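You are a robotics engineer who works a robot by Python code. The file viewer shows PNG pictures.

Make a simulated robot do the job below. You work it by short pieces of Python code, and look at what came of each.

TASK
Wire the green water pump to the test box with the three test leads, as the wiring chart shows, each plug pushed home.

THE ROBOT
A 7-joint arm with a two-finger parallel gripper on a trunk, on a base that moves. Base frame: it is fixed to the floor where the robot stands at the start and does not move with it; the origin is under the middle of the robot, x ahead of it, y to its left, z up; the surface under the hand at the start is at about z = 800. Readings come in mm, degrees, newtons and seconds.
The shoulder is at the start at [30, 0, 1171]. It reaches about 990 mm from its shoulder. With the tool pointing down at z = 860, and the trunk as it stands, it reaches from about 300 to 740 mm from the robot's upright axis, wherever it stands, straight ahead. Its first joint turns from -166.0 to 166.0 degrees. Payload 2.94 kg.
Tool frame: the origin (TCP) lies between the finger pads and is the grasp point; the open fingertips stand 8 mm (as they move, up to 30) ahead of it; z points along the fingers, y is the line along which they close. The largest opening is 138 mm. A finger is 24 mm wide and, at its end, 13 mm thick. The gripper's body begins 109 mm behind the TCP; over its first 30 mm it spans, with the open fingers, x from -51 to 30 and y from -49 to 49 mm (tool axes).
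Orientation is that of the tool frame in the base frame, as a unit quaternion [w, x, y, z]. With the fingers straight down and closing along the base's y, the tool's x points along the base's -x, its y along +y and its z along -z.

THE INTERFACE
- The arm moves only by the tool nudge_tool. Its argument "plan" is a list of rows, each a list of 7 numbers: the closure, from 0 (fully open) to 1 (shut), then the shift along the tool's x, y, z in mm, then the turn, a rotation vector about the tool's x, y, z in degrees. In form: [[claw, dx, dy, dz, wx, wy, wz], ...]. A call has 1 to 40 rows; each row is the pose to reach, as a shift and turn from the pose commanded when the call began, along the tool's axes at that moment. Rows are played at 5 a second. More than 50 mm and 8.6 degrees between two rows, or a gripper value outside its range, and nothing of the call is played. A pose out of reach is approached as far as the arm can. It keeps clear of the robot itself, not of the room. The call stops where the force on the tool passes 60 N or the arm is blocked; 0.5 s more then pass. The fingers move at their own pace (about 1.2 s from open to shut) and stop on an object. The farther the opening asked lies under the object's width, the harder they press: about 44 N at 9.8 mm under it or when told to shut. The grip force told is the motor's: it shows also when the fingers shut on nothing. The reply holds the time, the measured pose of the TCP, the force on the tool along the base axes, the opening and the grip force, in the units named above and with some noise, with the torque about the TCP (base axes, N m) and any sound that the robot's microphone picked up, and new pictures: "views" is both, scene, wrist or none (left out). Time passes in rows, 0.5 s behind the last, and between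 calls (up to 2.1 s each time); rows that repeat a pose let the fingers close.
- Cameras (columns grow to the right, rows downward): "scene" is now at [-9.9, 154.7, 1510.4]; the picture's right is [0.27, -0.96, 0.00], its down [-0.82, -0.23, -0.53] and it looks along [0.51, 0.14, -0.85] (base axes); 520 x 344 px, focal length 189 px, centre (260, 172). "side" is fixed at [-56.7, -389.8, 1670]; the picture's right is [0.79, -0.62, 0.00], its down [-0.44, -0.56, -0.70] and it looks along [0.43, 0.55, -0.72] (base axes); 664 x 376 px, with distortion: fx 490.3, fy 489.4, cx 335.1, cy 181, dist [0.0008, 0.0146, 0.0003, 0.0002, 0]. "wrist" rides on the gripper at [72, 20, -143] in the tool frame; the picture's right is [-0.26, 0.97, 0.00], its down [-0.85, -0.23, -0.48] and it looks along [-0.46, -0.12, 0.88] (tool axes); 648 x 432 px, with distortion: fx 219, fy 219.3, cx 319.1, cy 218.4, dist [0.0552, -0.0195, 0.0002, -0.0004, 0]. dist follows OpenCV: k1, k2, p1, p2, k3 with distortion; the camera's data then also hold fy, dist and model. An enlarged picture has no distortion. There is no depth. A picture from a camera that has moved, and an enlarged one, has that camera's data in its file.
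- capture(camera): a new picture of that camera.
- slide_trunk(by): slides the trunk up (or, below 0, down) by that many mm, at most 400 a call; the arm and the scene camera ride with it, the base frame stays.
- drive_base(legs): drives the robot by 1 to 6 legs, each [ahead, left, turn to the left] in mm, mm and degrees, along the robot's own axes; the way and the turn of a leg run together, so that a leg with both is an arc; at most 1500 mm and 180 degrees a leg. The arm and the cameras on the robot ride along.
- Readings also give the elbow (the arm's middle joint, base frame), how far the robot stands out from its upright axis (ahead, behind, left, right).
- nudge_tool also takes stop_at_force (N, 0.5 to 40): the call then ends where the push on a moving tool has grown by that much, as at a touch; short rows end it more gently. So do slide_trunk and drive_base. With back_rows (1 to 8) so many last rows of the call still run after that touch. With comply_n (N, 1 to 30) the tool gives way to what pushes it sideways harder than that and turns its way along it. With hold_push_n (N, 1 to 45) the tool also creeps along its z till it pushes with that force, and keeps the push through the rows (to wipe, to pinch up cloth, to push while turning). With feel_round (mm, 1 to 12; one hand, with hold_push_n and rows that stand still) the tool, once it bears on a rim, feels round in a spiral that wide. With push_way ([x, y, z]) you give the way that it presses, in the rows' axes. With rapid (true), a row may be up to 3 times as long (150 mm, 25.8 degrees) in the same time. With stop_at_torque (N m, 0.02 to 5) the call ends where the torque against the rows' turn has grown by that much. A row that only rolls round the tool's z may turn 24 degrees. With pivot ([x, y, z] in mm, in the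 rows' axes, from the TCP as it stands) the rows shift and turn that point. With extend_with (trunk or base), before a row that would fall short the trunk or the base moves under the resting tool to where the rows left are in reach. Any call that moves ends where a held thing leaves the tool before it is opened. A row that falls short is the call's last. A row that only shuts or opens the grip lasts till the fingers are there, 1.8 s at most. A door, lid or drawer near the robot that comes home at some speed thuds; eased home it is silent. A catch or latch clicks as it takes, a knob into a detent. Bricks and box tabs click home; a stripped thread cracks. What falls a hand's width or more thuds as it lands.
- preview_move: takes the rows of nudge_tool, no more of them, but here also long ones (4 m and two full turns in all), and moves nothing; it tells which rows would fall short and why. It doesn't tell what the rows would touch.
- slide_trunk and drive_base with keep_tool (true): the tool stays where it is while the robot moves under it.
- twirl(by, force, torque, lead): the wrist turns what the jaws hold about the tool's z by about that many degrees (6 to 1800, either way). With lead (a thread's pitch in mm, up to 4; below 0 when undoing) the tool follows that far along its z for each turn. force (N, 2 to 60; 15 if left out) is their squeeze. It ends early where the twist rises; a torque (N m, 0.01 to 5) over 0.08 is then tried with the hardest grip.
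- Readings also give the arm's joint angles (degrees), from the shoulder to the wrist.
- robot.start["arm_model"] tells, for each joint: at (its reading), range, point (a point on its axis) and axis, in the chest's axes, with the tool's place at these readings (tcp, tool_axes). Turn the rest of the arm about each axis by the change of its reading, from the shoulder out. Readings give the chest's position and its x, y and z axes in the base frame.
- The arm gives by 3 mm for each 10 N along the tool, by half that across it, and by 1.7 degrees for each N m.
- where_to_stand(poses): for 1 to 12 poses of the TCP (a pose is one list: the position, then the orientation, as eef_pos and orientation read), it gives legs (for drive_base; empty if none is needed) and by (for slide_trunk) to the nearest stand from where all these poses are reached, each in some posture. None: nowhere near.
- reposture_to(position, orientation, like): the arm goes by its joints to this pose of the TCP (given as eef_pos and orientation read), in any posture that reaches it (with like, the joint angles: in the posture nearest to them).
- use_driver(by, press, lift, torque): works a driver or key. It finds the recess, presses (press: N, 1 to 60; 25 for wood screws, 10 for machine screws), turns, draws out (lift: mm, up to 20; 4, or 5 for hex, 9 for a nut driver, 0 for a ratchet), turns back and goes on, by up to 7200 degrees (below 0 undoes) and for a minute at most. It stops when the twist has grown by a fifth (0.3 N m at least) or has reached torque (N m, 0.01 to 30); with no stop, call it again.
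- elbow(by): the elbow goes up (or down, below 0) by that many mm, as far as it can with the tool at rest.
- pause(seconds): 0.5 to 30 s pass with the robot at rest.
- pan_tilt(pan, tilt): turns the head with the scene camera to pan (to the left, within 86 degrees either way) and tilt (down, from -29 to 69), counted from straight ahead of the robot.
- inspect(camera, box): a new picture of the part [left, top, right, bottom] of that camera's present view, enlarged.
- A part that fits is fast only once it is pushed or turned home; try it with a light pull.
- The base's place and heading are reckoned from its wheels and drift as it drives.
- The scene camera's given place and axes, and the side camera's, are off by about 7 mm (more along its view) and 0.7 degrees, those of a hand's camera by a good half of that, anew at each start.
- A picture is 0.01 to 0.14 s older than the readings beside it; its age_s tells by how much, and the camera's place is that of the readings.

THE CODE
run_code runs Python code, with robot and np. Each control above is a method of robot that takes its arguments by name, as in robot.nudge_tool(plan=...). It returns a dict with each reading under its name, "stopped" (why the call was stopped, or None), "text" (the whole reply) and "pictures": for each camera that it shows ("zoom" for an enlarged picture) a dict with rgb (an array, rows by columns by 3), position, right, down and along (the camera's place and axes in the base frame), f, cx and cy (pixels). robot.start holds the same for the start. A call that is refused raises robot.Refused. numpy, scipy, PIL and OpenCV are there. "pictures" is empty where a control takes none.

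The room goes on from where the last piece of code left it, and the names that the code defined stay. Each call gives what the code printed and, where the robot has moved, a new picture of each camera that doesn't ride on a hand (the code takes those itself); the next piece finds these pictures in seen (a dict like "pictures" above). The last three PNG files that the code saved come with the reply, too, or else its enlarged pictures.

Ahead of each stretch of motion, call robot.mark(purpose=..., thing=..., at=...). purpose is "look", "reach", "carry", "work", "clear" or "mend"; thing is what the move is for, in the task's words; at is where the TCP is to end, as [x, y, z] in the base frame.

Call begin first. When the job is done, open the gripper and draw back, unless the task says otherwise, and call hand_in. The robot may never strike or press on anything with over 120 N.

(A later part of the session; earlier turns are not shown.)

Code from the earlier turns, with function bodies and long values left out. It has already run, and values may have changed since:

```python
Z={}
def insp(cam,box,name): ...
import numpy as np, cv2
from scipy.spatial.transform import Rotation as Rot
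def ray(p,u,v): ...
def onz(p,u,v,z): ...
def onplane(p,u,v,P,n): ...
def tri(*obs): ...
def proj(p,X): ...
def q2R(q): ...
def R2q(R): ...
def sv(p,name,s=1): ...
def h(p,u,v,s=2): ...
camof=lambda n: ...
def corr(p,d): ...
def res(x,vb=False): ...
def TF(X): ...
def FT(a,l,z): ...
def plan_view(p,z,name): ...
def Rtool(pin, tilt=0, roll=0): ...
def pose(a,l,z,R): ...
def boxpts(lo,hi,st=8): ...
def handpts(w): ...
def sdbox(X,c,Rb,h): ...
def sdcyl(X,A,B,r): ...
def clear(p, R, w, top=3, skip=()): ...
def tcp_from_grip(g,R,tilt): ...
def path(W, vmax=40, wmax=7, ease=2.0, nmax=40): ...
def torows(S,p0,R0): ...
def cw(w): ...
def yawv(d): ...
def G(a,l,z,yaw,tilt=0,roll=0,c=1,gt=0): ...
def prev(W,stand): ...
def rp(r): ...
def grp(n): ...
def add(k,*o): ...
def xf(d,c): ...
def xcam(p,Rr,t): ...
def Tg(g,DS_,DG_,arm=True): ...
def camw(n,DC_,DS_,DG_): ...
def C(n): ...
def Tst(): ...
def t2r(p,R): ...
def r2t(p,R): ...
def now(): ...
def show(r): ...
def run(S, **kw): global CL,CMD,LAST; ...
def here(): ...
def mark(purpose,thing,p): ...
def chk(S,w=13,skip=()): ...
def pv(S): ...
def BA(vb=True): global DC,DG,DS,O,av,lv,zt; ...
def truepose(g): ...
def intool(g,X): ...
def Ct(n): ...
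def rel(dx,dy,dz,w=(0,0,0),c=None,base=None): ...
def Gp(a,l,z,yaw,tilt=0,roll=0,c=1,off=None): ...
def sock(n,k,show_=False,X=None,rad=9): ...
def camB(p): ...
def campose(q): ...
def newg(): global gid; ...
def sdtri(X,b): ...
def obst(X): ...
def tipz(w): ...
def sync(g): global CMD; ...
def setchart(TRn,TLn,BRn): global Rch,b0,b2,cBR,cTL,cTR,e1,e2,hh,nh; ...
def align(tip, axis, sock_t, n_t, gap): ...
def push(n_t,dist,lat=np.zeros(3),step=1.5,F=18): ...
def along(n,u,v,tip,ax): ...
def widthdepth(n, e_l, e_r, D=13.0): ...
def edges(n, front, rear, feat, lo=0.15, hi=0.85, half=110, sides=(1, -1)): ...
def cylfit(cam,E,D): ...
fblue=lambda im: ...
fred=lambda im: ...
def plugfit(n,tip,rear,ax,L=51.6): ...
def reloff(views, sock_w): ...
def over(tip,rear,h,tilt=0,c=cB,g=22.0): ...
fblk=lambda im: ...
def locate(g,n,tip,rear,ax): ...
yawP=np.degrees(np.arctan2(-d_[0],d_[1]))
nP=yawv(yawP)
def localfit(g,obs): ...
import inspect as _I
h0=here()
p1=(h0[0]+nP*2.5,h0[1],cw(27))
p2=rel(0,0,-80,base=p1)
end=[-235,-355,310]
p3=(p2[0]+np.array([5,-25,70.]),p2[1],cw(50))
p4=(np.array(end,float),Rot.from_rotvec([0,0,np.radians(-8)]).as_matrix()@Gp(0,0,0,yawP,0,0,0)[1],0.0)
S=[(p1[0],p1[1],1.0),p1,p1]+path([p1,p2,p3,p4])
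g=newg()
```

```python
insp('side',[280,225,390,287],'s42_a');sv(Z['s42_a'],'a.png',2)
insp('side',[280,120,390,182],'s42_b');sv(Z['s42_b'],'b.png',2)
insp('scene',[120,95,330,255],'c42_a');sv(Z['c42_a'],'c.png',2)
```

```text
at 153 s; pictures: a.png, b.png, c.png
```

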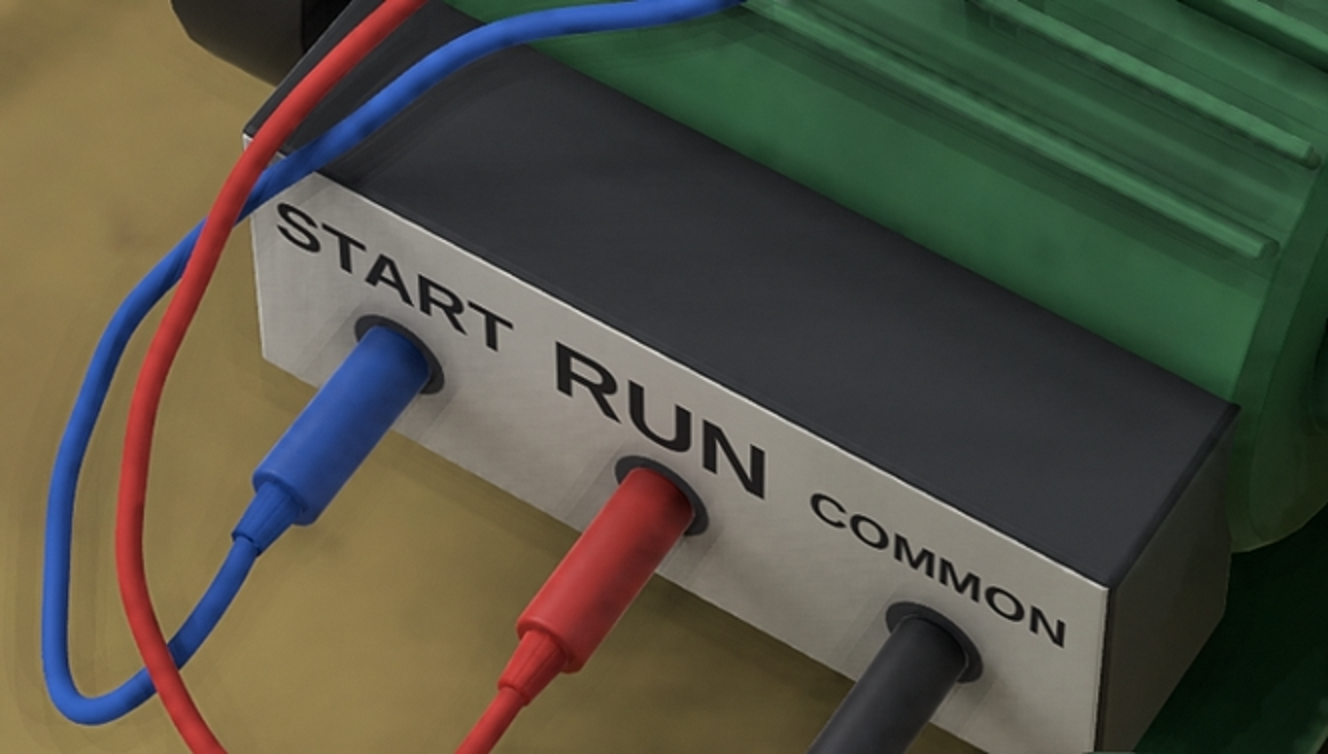

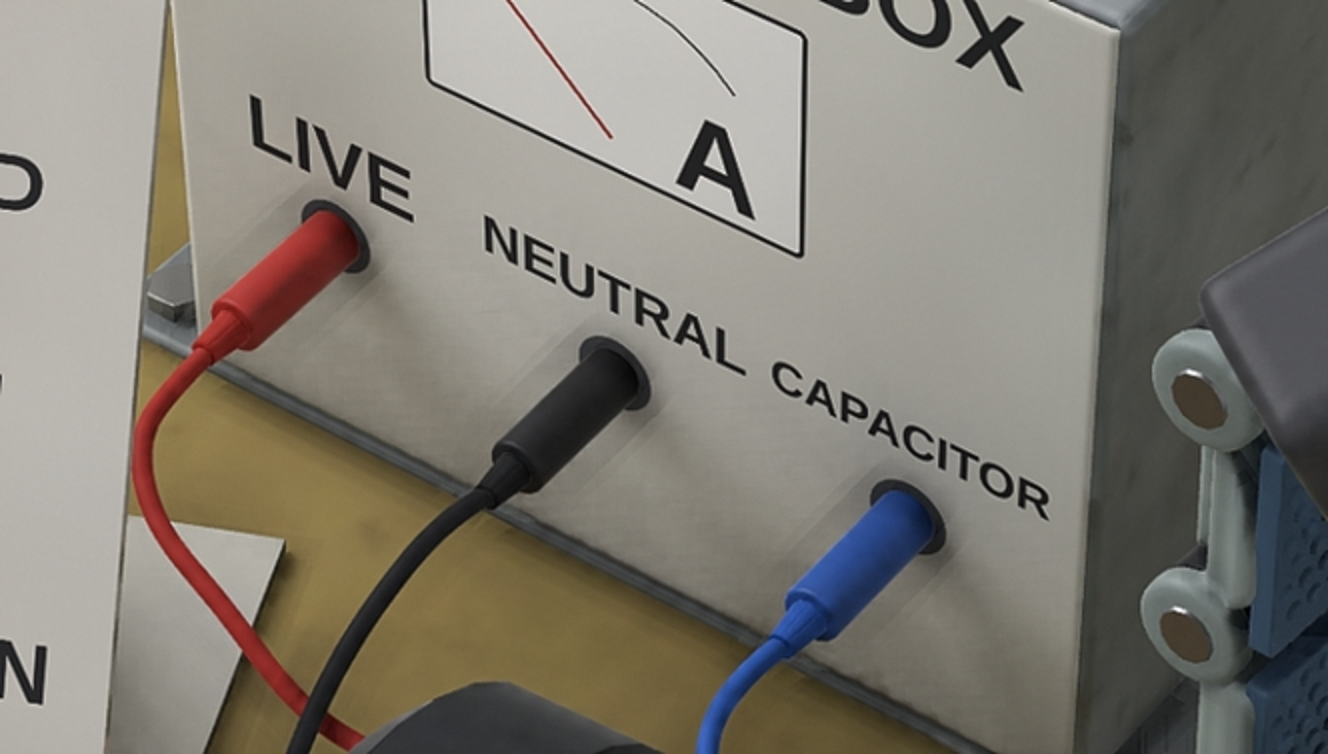

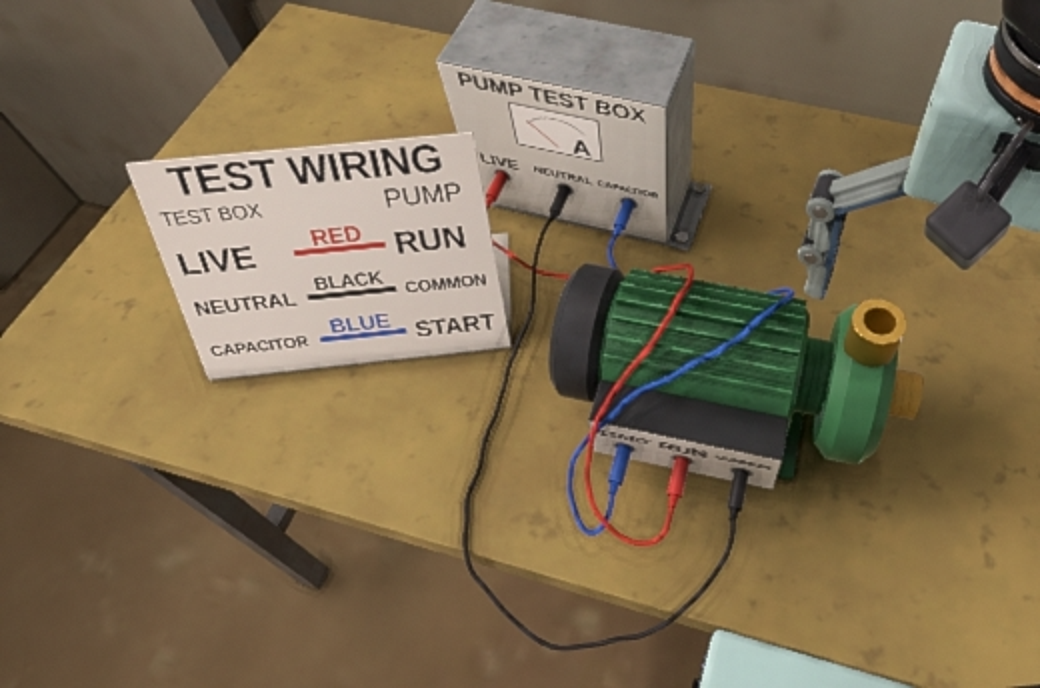

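```python
insp('wrist',[350,40,470,120],'w42_a');sv(Z['w42_a'],'a.png',2)
insp('wrist',[480,145,600,225],'w42_b');sv(Z['w42_b'],'b.png',2)
insp('side',[160,60,460,230],'s42_c');sv(Z['s42_c'],'c.png',2)
```

```text
at 153 s; pictures: a.png, b.png, c.png
```

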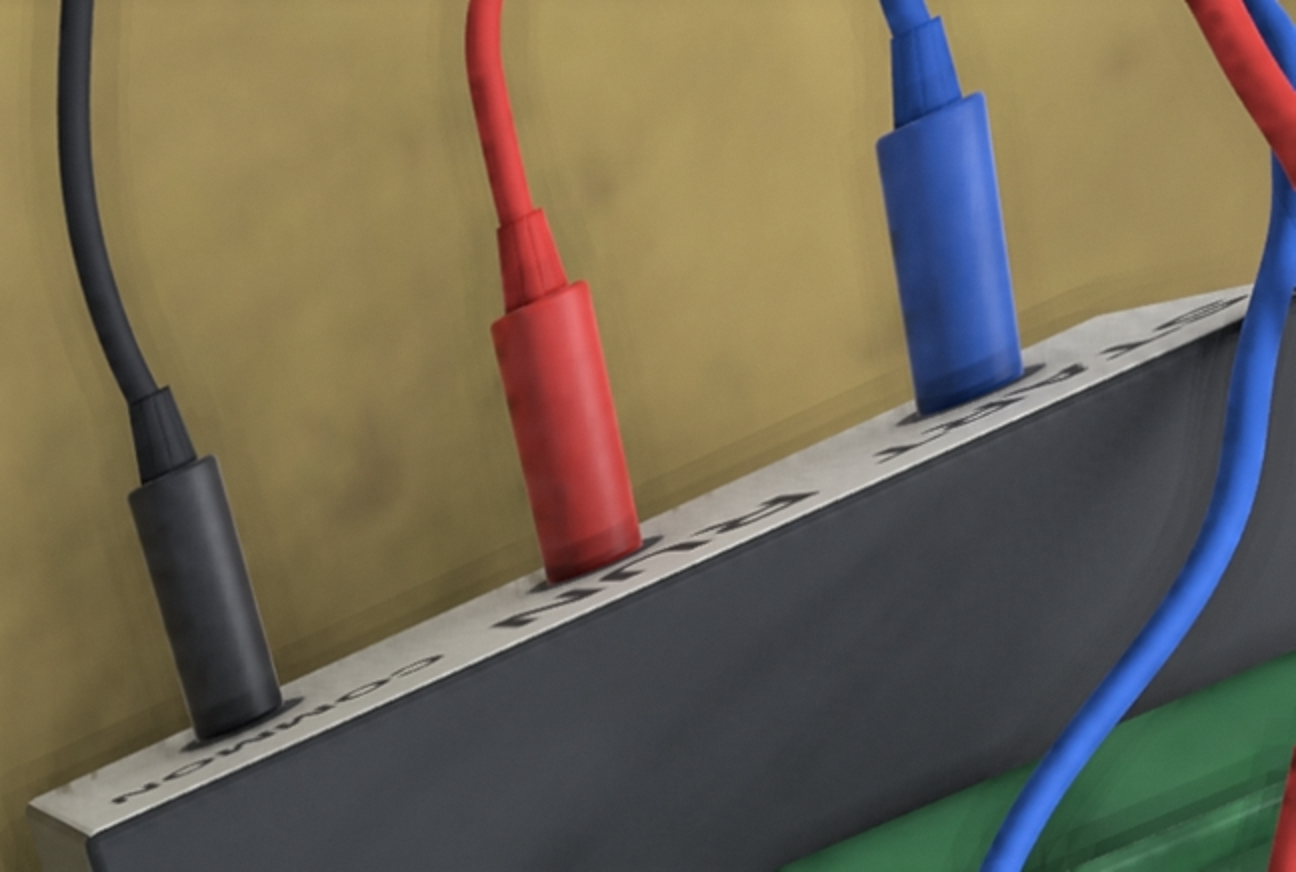

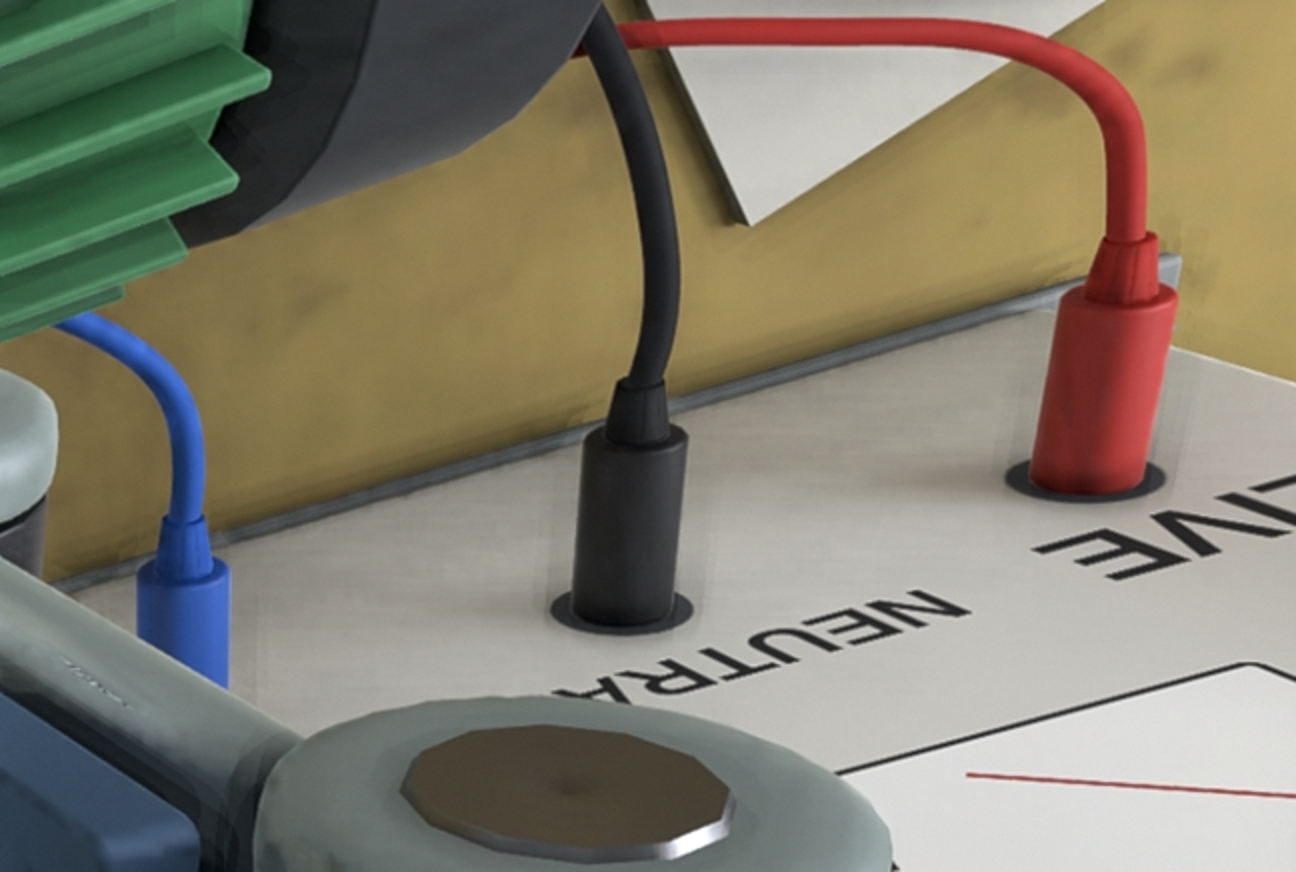

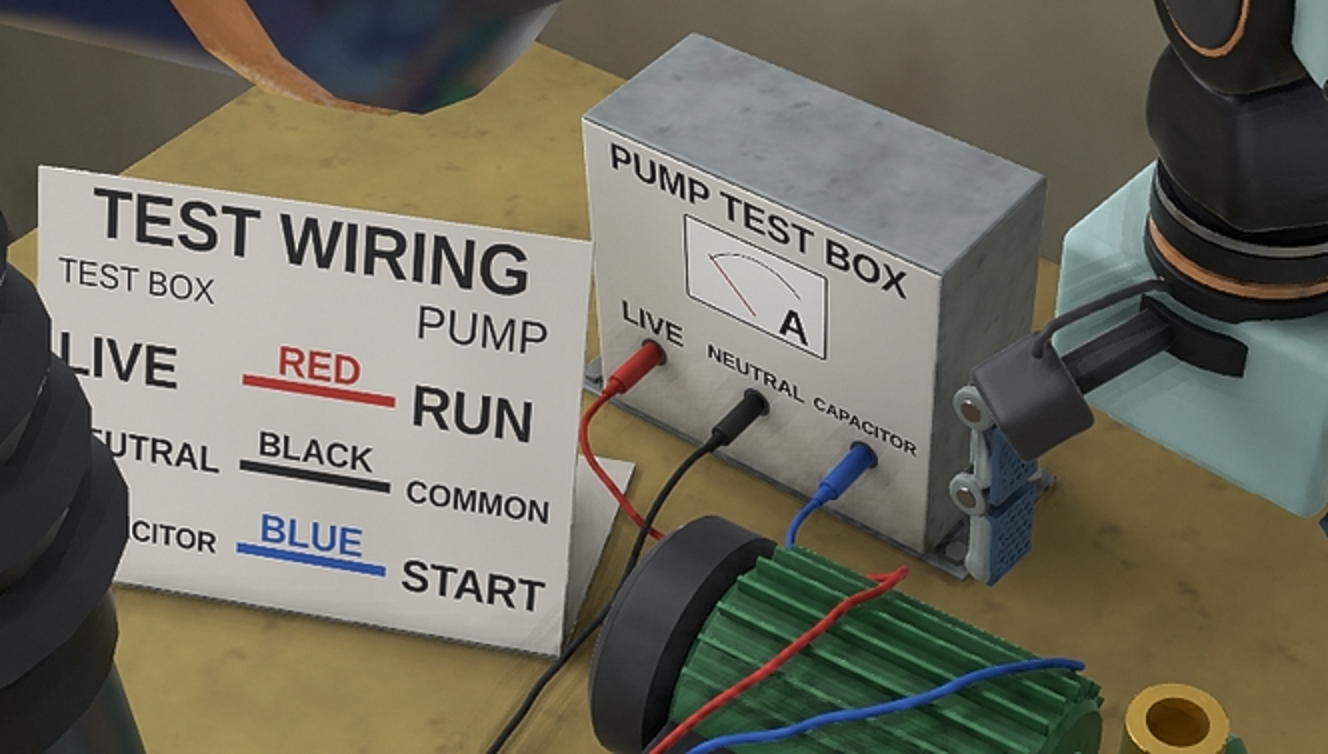

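Request:
hand_in()

```text
Handed in.
```

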